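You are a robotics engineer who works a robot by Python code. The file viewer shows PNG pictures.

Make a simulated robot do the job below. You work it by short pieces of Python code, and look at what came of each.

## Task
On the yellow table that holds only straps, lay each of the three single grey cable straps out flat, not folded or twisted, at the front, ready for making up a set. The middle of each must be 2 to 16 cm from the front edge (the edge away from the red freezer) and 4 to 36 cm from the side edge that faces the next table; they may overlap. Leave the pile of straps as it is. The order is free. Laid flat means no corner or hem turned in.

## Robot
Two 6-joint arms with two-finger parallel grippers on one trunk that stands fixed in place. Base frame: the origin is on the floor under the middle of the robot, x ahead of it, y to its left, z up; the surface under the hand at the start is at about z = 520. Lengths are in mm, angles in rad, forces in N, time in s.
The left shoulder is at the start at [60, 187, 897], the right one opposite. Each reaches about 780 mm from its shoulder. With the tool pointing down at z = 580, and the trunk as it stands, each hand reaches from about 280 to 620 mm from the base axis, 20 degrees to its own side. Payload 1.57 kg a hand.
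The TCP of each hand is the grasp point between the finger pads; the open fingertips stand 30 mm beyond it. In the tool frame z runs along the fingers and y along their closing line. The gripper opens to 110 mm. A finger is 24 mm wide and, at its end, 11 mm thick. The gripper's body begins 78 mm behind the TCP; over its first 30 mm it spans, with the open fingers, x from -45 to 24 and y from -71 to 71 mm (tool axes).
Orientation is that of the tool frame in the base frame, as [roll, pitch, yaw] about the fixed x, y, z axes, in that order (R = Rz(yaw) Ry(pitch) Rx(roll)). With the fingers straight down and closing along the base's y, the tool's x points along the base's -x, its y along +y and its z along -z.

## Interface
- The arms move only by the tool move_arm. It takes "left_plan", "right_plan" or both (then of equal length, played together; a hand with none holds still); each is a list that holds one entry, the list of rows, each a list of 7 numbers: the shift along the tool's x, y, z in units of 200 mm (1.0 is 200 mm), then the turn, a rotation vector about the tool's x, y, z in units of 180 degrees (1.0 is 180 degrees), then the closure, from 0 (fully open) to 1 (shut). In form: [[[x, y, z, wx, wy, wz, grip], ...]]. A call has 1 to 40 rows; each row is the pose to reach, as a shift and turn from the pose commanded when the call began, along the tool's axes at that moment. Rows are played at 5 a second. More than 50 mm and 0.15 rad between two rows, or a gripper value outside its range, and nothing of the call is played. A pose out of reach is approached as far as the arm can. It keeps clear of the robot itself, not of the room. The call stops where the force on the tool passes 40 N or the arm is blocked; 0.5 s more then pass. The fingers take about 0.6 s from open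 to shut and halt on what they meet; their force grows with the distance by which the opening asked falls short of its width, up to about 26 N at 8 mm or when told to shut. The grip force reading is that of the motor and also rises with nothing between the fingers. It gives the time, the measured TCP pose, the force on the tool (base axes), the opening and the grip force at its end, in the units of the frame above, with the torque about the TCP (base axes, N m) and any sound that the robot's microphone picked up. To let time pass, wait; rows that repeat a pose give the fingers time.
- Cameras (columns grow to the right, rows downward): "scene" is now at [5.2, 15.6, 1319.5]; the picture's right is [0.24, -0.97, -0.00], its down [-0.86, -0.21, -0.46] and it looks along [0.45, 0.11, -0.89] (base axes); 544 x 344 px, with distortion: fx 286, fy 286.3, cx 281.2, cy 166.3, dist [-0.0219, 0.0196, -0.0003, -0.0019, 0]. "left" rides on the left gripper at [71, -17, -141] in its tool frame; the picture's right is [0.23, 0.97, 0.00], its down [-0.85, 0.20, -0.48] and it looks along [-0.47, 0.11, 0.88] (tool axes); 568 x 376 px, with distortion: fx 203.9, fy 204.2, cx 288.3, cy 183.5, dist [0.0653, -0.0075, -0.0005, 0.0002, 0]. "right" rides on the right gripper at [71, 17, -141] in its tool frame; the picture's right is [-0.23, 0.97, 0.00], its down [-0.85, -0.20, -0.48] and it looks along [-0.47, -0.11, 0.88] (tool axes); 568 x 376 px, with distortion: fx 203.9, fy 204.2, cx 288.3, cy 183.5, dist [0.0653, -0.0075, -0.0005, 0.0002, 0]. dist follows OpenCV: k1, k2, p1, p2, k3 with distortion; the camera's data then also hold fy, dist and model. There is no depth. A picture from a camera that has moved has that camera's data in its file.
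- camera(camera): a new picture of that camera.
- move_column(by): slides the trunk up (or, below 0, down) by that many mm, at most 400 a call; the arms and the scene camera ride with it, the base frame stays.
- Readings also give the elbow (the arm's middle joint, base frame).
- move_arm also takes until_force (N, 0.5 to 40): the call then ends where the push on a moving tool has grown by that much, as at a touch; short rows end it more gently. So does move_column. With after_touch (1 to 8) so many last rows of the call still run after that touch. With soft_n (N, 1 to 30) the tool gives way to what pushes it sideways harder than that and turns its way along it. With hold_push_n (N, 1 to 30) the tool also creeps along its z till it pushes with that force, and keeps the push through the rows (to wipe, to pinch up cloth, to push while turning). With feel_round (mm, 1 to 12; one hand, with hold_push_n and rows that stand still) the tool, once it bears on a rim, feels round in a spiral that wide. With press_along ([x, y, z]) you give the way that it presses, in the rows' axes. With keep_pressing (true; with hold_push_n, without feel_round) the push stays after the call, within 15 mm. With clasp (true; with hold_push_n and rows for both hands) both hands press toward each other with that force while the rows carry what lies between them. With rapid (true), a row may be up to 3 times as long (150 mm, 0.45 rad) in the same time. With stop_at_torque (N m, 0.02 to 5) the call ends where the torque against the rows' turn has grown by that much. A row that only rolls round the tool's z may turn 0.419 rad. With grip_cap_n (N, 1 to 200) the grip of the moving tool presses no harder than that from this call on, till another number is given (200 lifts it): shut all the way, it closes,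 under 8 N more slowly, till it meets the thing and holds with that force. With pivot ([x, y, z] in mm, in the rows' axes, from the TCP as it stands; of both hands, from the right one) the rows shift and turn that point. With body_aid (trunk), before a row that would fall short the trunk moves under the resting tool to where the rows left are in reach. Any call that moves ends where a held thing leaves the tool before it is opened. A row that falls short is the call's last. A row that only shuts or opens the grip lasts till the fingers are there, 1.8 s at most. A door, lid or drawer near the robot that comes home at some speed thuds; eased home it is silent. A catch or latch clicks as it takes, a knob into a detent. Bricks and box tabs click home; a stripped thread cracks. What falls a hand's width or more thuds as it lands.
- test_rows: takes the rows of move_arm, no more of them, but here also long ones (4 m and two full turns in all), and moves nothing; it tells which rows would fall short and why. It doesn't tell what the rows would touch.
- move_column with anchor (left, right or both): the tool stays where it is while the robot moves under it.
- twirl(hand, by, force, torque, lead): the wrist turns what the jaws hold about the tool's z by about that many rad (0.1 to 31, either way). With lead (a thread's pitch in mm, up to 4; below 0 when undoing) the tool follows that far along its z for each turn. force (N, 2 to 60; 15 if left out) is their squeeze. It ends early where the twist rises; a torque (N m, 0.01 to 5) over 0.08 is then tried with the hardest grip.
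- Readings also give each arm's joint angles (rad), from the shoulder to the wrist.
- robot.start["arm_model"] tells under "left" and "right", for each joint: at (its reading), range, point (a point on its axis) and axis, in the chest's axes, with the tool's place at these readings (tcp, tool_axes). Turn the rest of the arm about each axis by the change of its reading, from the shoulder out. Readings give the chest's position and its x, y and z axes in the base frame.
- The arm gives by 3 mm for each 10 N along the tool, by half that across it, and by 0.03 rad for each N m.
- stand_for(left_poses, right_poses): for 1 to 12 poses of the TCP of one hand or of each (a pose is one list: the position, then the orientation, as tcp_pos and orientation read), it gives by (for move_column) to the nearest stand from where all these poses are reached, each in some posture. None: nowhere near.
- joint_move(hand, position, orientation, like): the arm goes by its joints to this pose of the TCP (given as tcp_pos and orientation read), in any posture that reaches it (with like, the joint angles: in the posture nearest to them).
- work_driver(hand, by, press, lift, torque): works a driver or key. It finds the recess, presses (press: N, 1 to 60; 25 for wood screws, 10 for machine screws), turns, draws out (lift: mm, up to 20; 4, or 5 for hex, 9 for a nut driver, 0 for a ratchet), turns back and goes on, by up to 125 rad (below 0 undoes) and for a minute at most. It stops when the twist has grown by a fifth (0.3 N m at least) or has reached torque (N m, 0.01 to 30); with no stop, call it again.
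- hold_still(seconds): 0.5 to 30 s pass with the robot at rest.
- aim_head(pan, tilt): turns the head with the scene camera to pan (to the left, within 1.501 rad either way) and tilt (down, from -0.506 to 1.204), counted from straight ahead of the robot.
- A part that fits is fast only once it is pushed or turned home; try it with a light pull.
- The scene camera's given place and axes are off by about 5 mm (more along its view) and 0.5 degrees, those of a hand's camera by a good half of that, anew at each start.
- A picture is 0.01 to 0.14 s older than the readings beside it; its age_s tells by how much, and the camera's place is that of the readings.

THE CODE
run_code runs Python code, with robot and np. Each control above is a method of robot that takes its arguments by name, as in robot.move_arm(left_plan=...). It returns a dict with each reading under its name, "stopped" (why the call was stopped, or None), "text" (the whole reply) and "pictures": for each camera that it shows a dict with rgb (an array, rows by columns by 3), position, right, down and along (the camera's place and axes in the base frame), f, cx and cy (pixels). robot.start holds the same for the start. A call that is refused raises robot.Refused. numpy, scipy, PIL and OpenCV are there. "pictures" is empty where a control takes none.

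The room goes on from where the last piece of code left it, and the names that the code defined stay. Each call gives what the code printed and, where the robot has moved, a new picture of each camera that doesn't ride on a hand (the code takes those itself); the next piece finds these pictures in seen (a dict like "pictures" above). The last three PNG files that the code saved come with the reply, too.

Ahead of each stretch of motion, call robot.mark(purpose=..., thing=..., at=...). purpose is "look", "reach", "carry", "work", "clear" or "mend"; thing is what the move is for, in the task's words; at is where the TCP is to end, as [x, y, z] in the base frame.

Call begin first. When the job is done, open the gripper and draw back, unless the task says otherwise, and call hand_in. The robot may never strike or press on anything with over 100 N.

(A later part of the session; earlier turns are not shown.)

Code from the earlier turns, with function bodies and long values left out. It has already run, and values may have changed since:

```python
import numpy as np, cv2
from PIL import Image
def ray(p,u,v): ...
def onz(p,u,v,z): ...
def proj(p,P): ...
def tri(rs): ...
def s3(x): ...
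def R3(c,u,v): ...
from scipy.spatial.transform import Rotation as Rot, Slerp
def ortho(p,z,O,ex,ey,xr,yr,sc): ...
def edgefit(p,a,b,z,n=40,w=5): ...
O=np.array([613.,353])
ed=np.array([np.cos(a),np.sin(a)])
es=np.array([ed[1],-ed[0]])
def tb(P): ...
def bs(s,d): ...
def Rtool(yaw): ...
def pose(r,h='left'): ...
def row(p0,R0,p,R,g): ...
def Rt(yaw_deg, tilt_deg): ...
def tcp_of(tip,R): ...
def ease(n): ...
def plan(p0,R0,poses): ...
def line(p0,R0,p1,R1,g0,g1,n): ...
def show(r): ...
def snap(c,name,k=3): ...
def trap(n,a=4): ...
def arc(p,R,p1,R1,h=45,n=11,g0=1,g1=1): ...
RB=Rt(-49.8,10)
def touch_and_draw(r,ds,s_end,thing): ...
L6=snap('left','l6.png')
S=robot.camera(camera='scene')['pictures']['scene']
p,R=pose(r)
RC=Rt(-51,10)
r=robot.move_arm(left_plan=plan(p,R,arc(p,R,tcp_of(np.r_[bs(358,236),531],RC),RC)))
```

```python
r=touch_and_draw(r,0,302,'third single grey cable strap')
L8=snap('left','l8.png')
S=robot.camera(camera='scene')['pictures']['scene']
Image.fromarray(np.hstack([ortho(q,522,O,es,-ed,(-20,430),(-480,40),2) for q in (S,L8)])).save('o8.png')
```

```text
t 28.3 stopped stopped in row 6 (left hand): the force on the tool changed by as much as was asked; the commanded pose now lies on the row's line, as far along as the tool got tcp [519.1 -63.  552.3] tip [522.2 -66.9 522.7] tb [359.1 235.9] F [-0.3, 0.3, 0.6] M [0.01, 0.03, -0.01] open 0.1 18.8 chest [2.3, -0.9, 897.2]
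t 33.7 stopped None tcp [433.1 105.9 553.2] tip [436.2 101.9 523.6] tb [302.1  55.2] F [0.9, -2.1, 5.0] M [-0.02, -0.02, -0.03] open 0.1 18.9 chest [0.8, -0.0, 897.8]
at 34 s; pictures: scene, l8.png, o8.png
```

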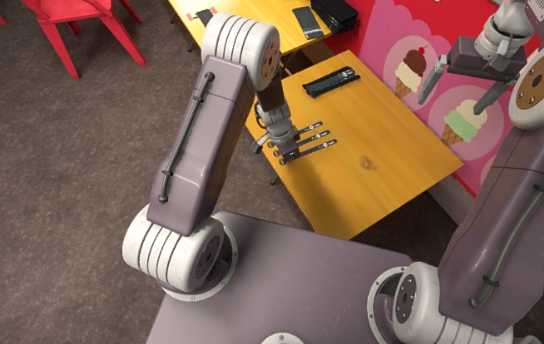

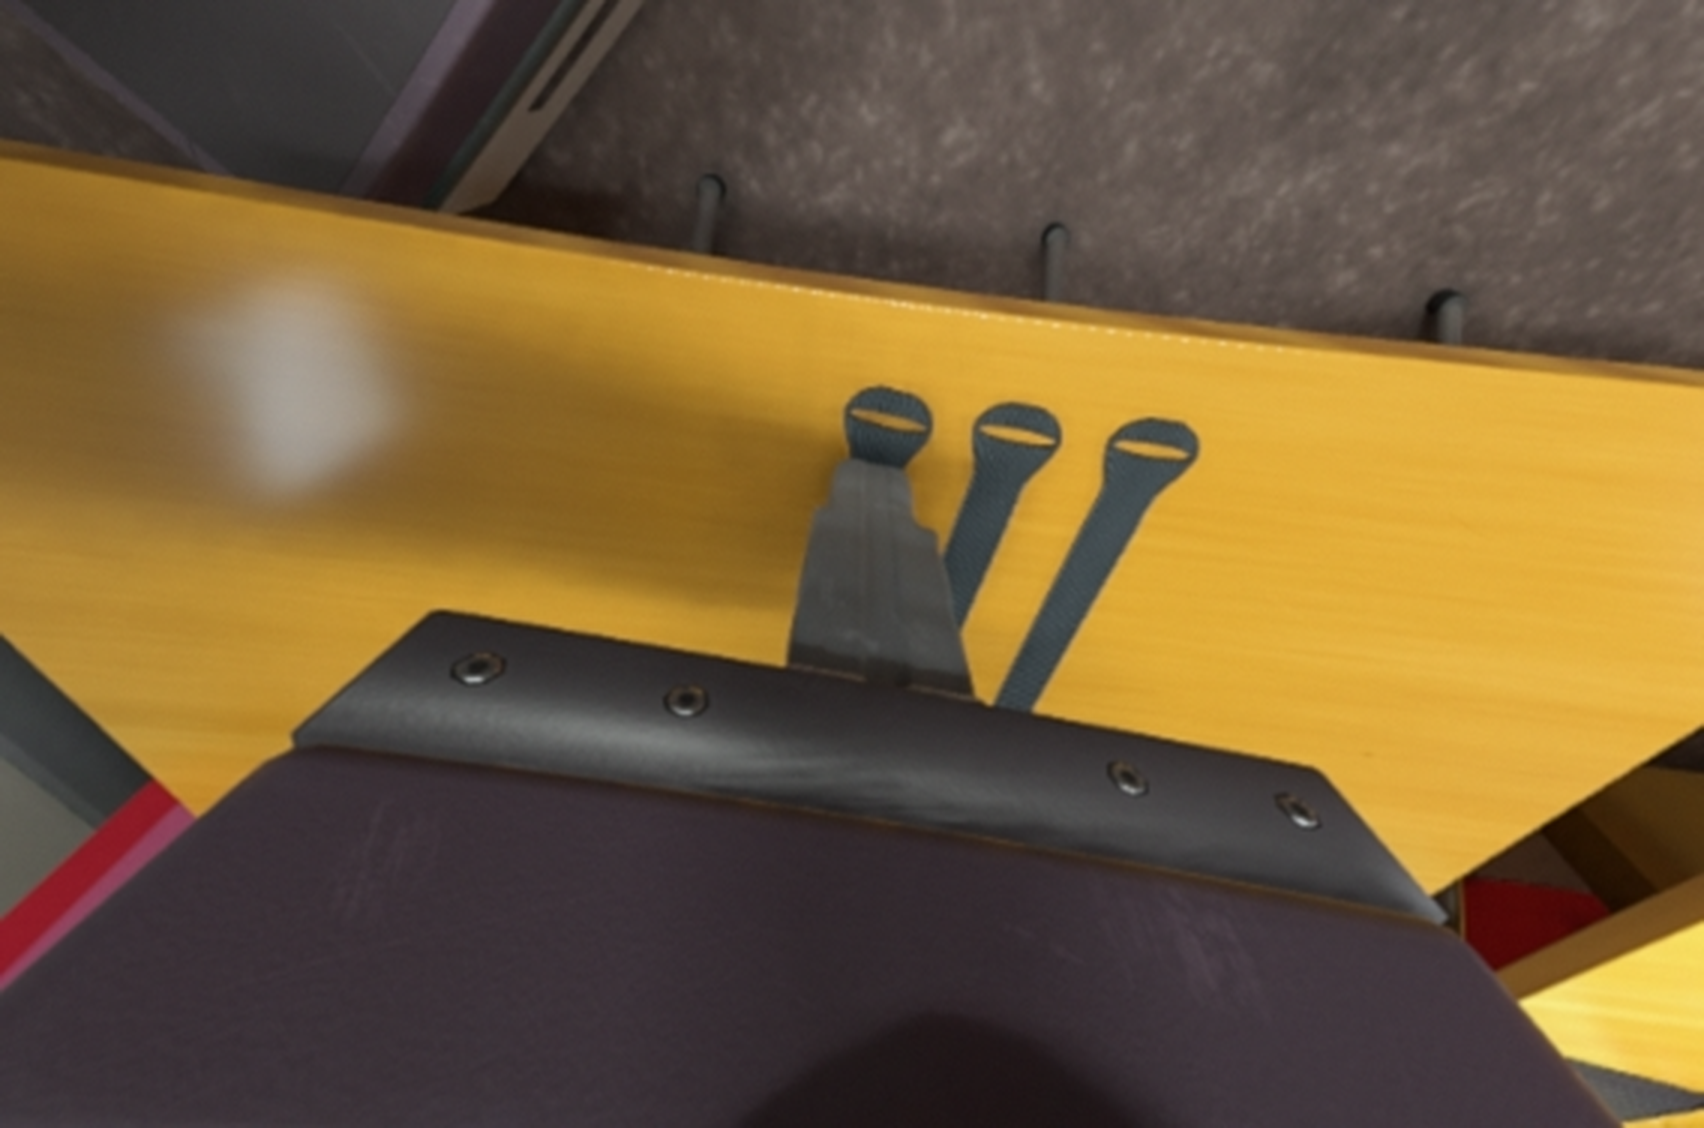

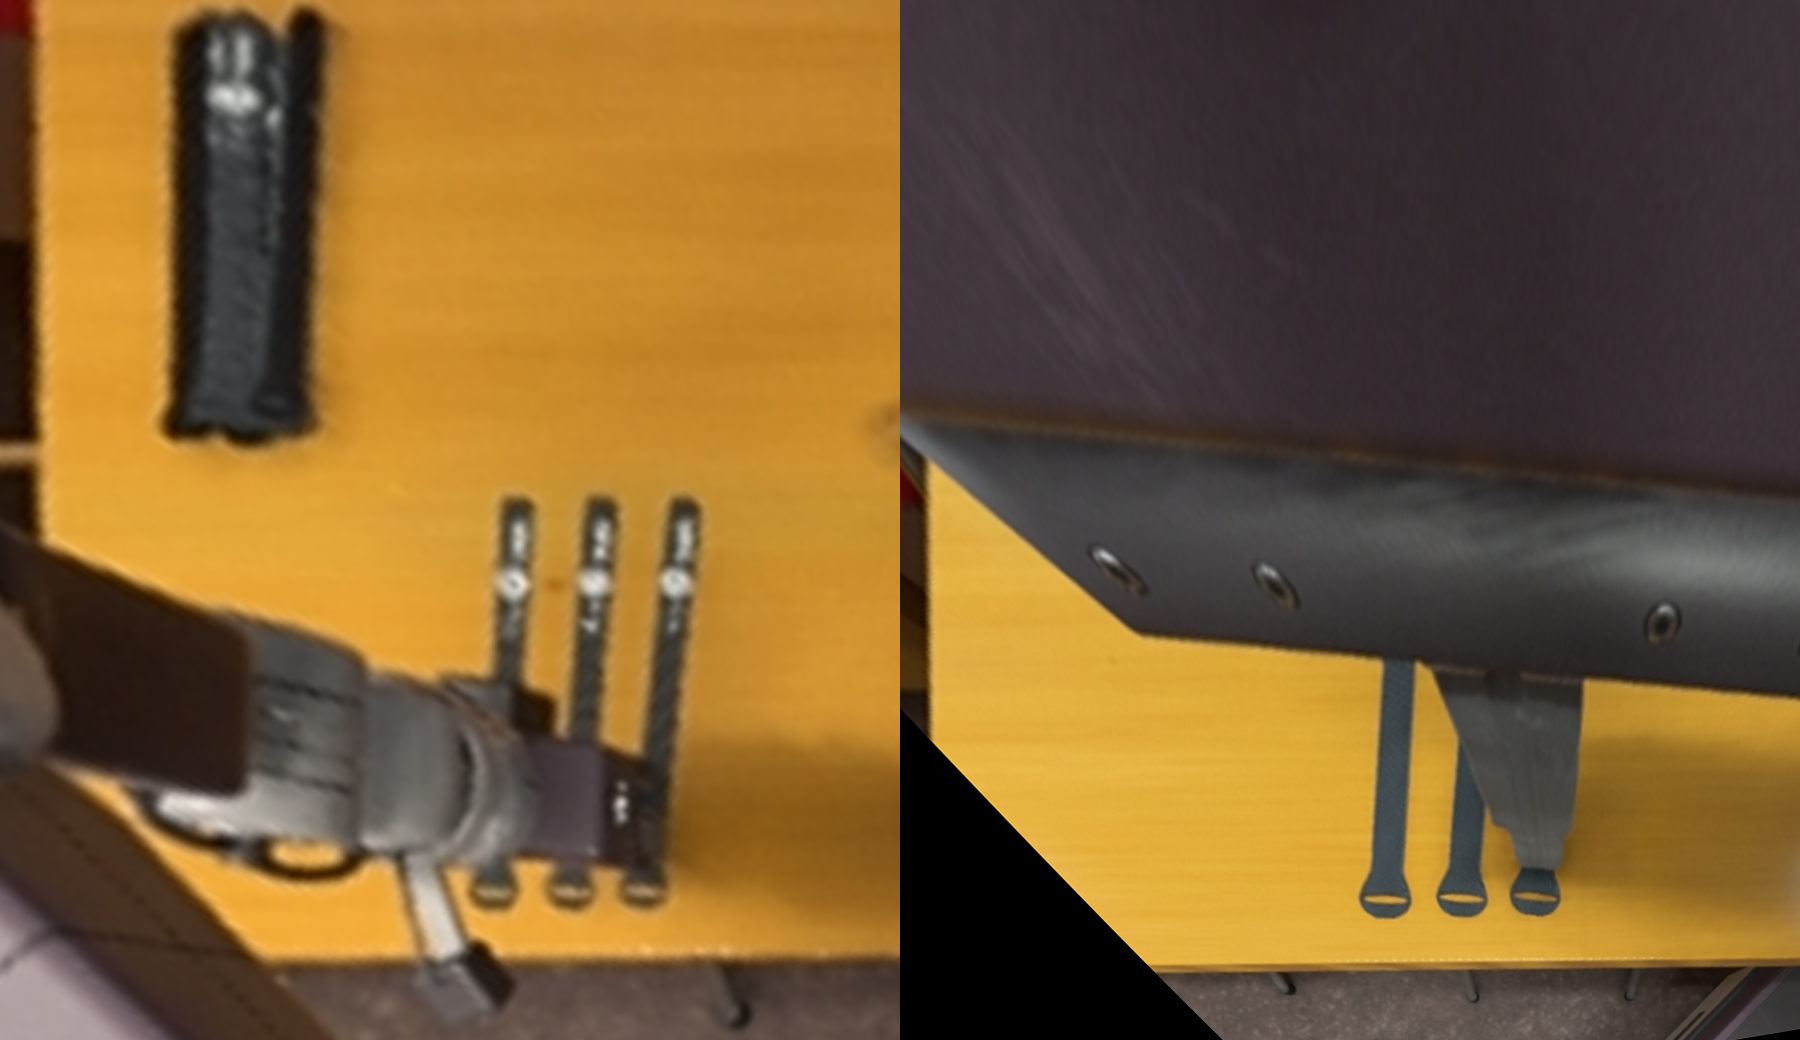

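```python
p,R=pose(r)
p1=np.array([410.,215,770]);c=p+[0,0,110]
robot.mark(purpose='clear',thing='grey cable straps',at=[float(x) for x in p1])
P=[((1-t)**2*p+2*t*(1-t)*c+t*t*p1,R,float(np.clip(1-(t-0.15)/0.7,0,1))) for t in trap(10,3)]
r=robot.move_arm(left_plan=plan(p,R,P));show(r)
L9=snap('left','l9.png')
S=robot.camera(camera='scene')['pictures']['scene']
Rr=robot.camera(camera='right')['pictures']['right']
os_=[ortho(q,522,O,es,-ed,(-20,400),(-490,40),1.5) for q in (S,L9,Rr)]
Image.fromarray(np.hstack(os_)).save('o9.png')
from scipy import ndimage as ni
o=ortho(S,522,O,es,-ed,(190,360),(-250,-12),2)
lab,n=ni.label(ni.binary_fill_holes((o[...,0].astype(int)-o[...,2])<70))
for i in range(1,n+1):
    yy,xx=np.where(lab==i)
    if len(xx)>2000: print('middle s,d',190+xx.mean()/2,250-yy.mean()/2,'d range',250-yy.max()/2,250-yy.min()/2)
```

```text
t 36.1 stopped None tcp [409.7 214.3 767.7] tip [412.9 210.4 738.1] tb [242.7 -38.5] F [-0.3, -0.4, -0.5] M [0.0, -0.02, 0.01] open 110.0 0.0 chest [0.9, 0.5, 897.7]
middle s,d 272.6304479681137 130.33610605666752 d range 27.5 230.5
middle s,d 232.83898155502604 130.43244197334747 d range 28.5 230.0
middle s,d 311.5724907063197 129.49083599896255 d range 27.0 229.5
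at 36 s; pictures: scene, l9.png, o9.png
```

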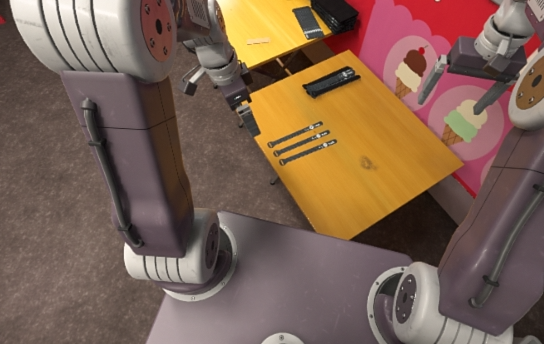

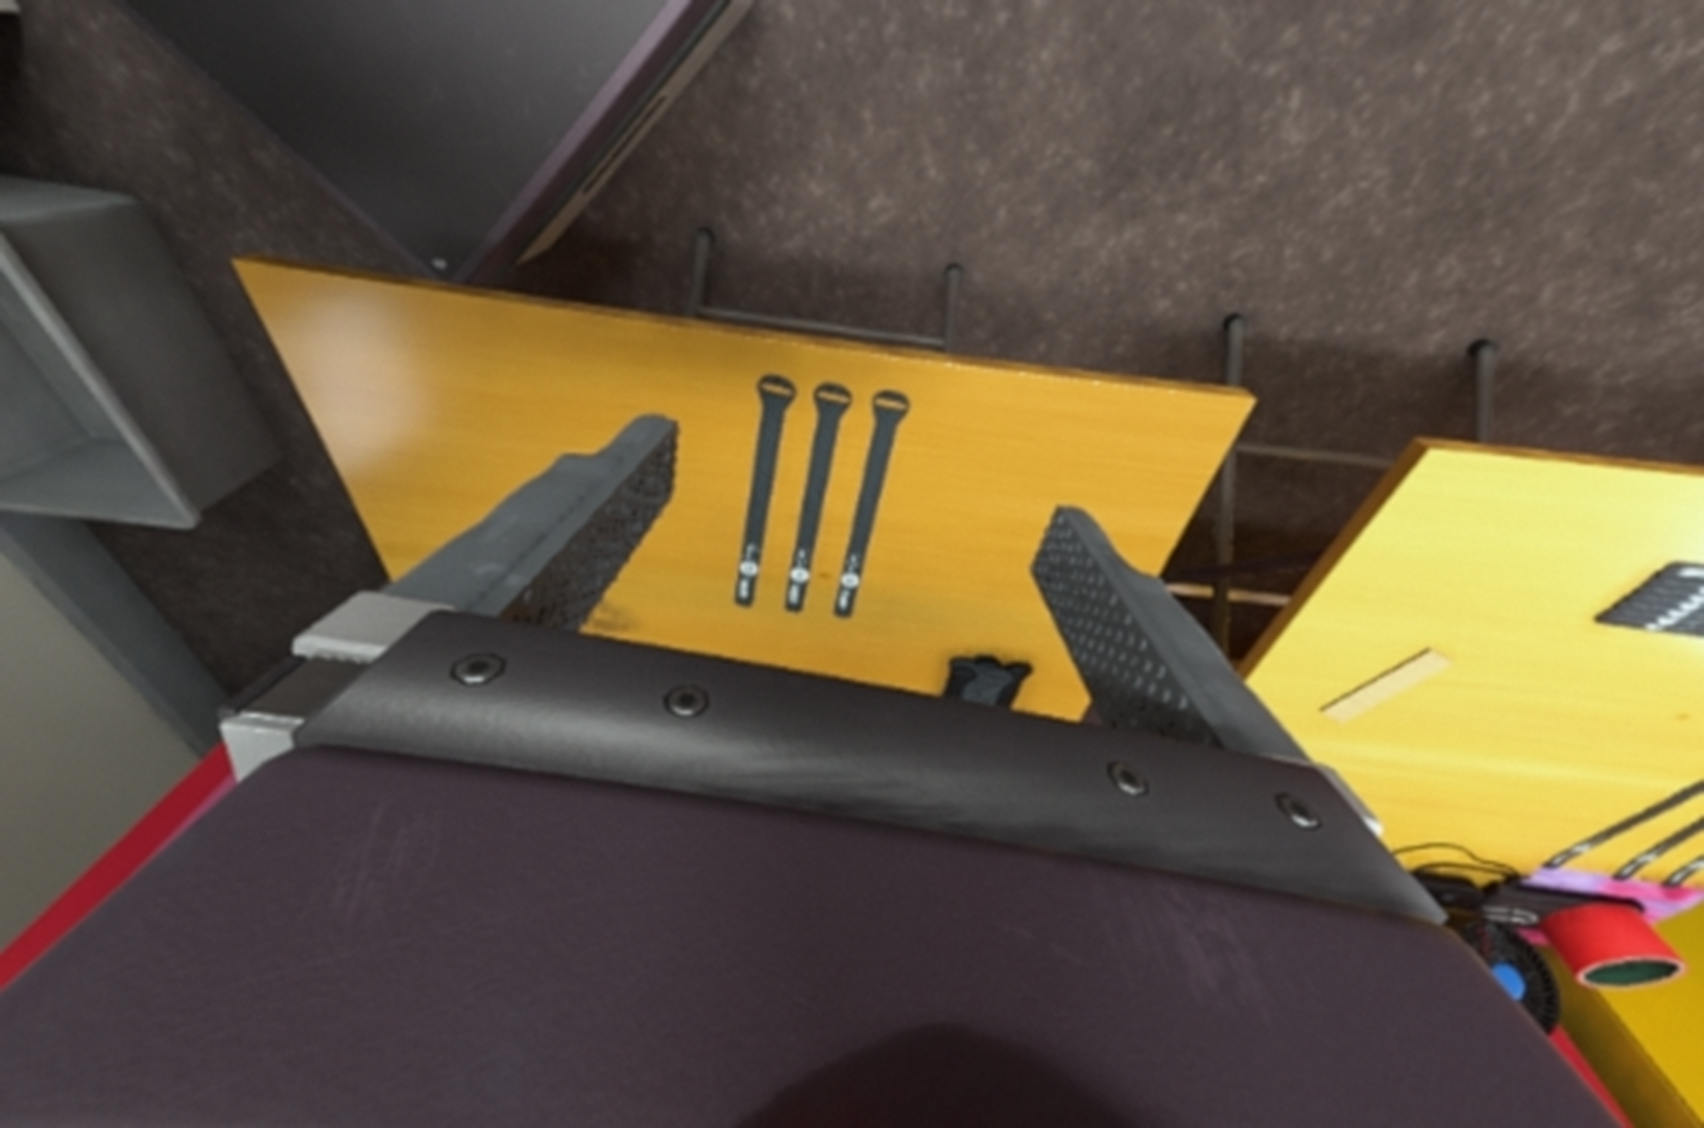

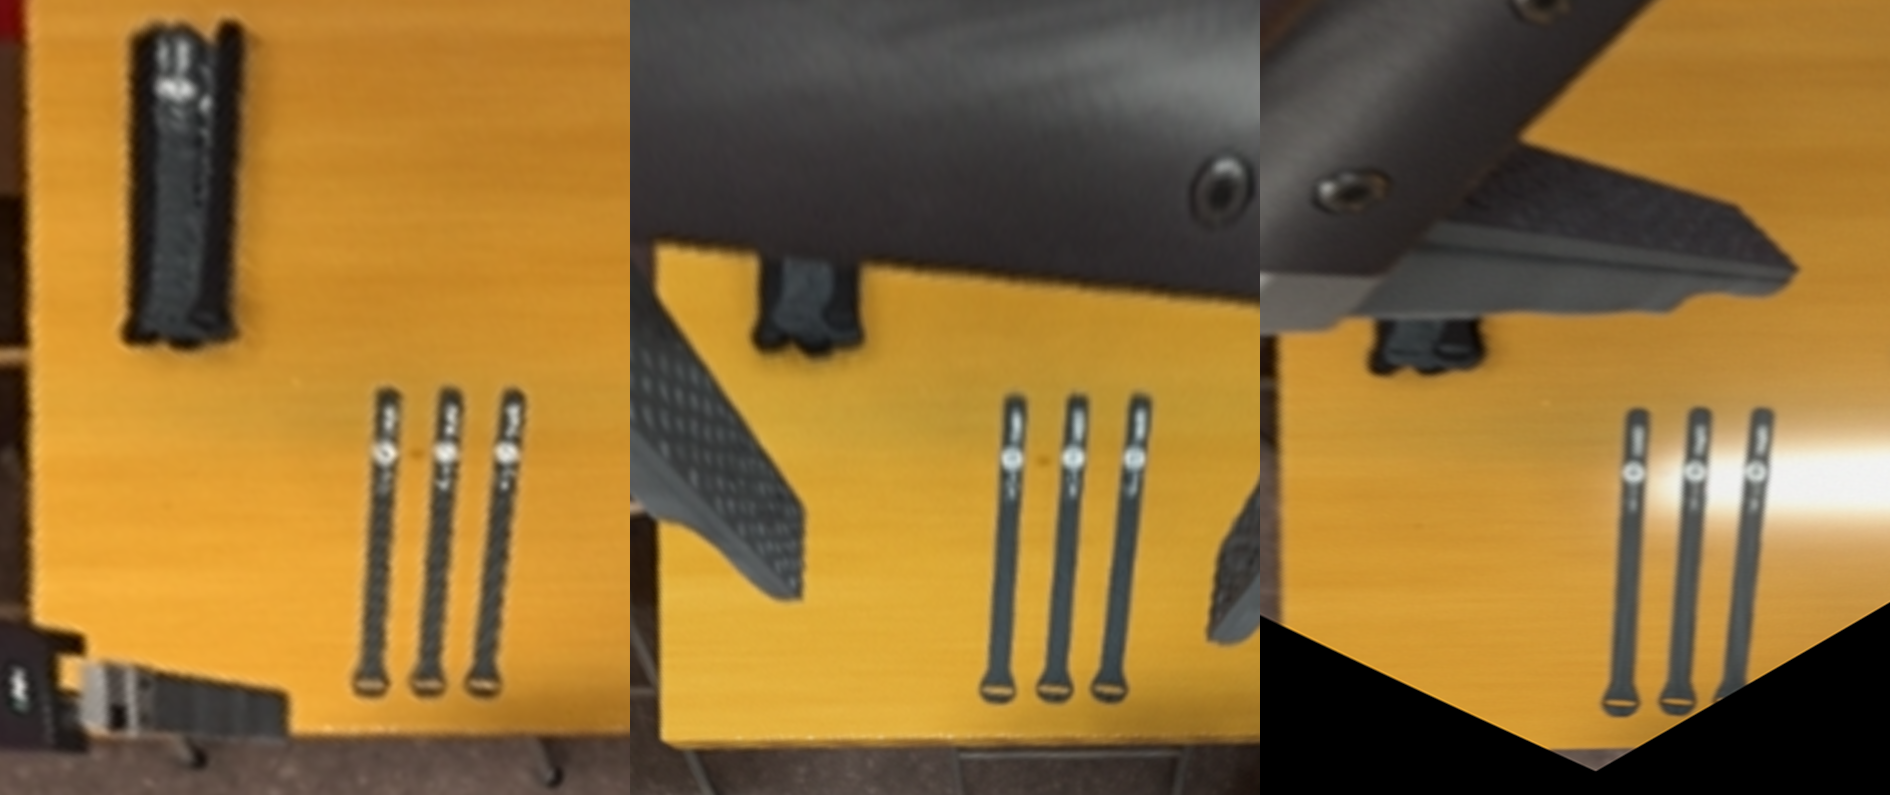

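Request:
hand_in()

```text
Handed in.
```

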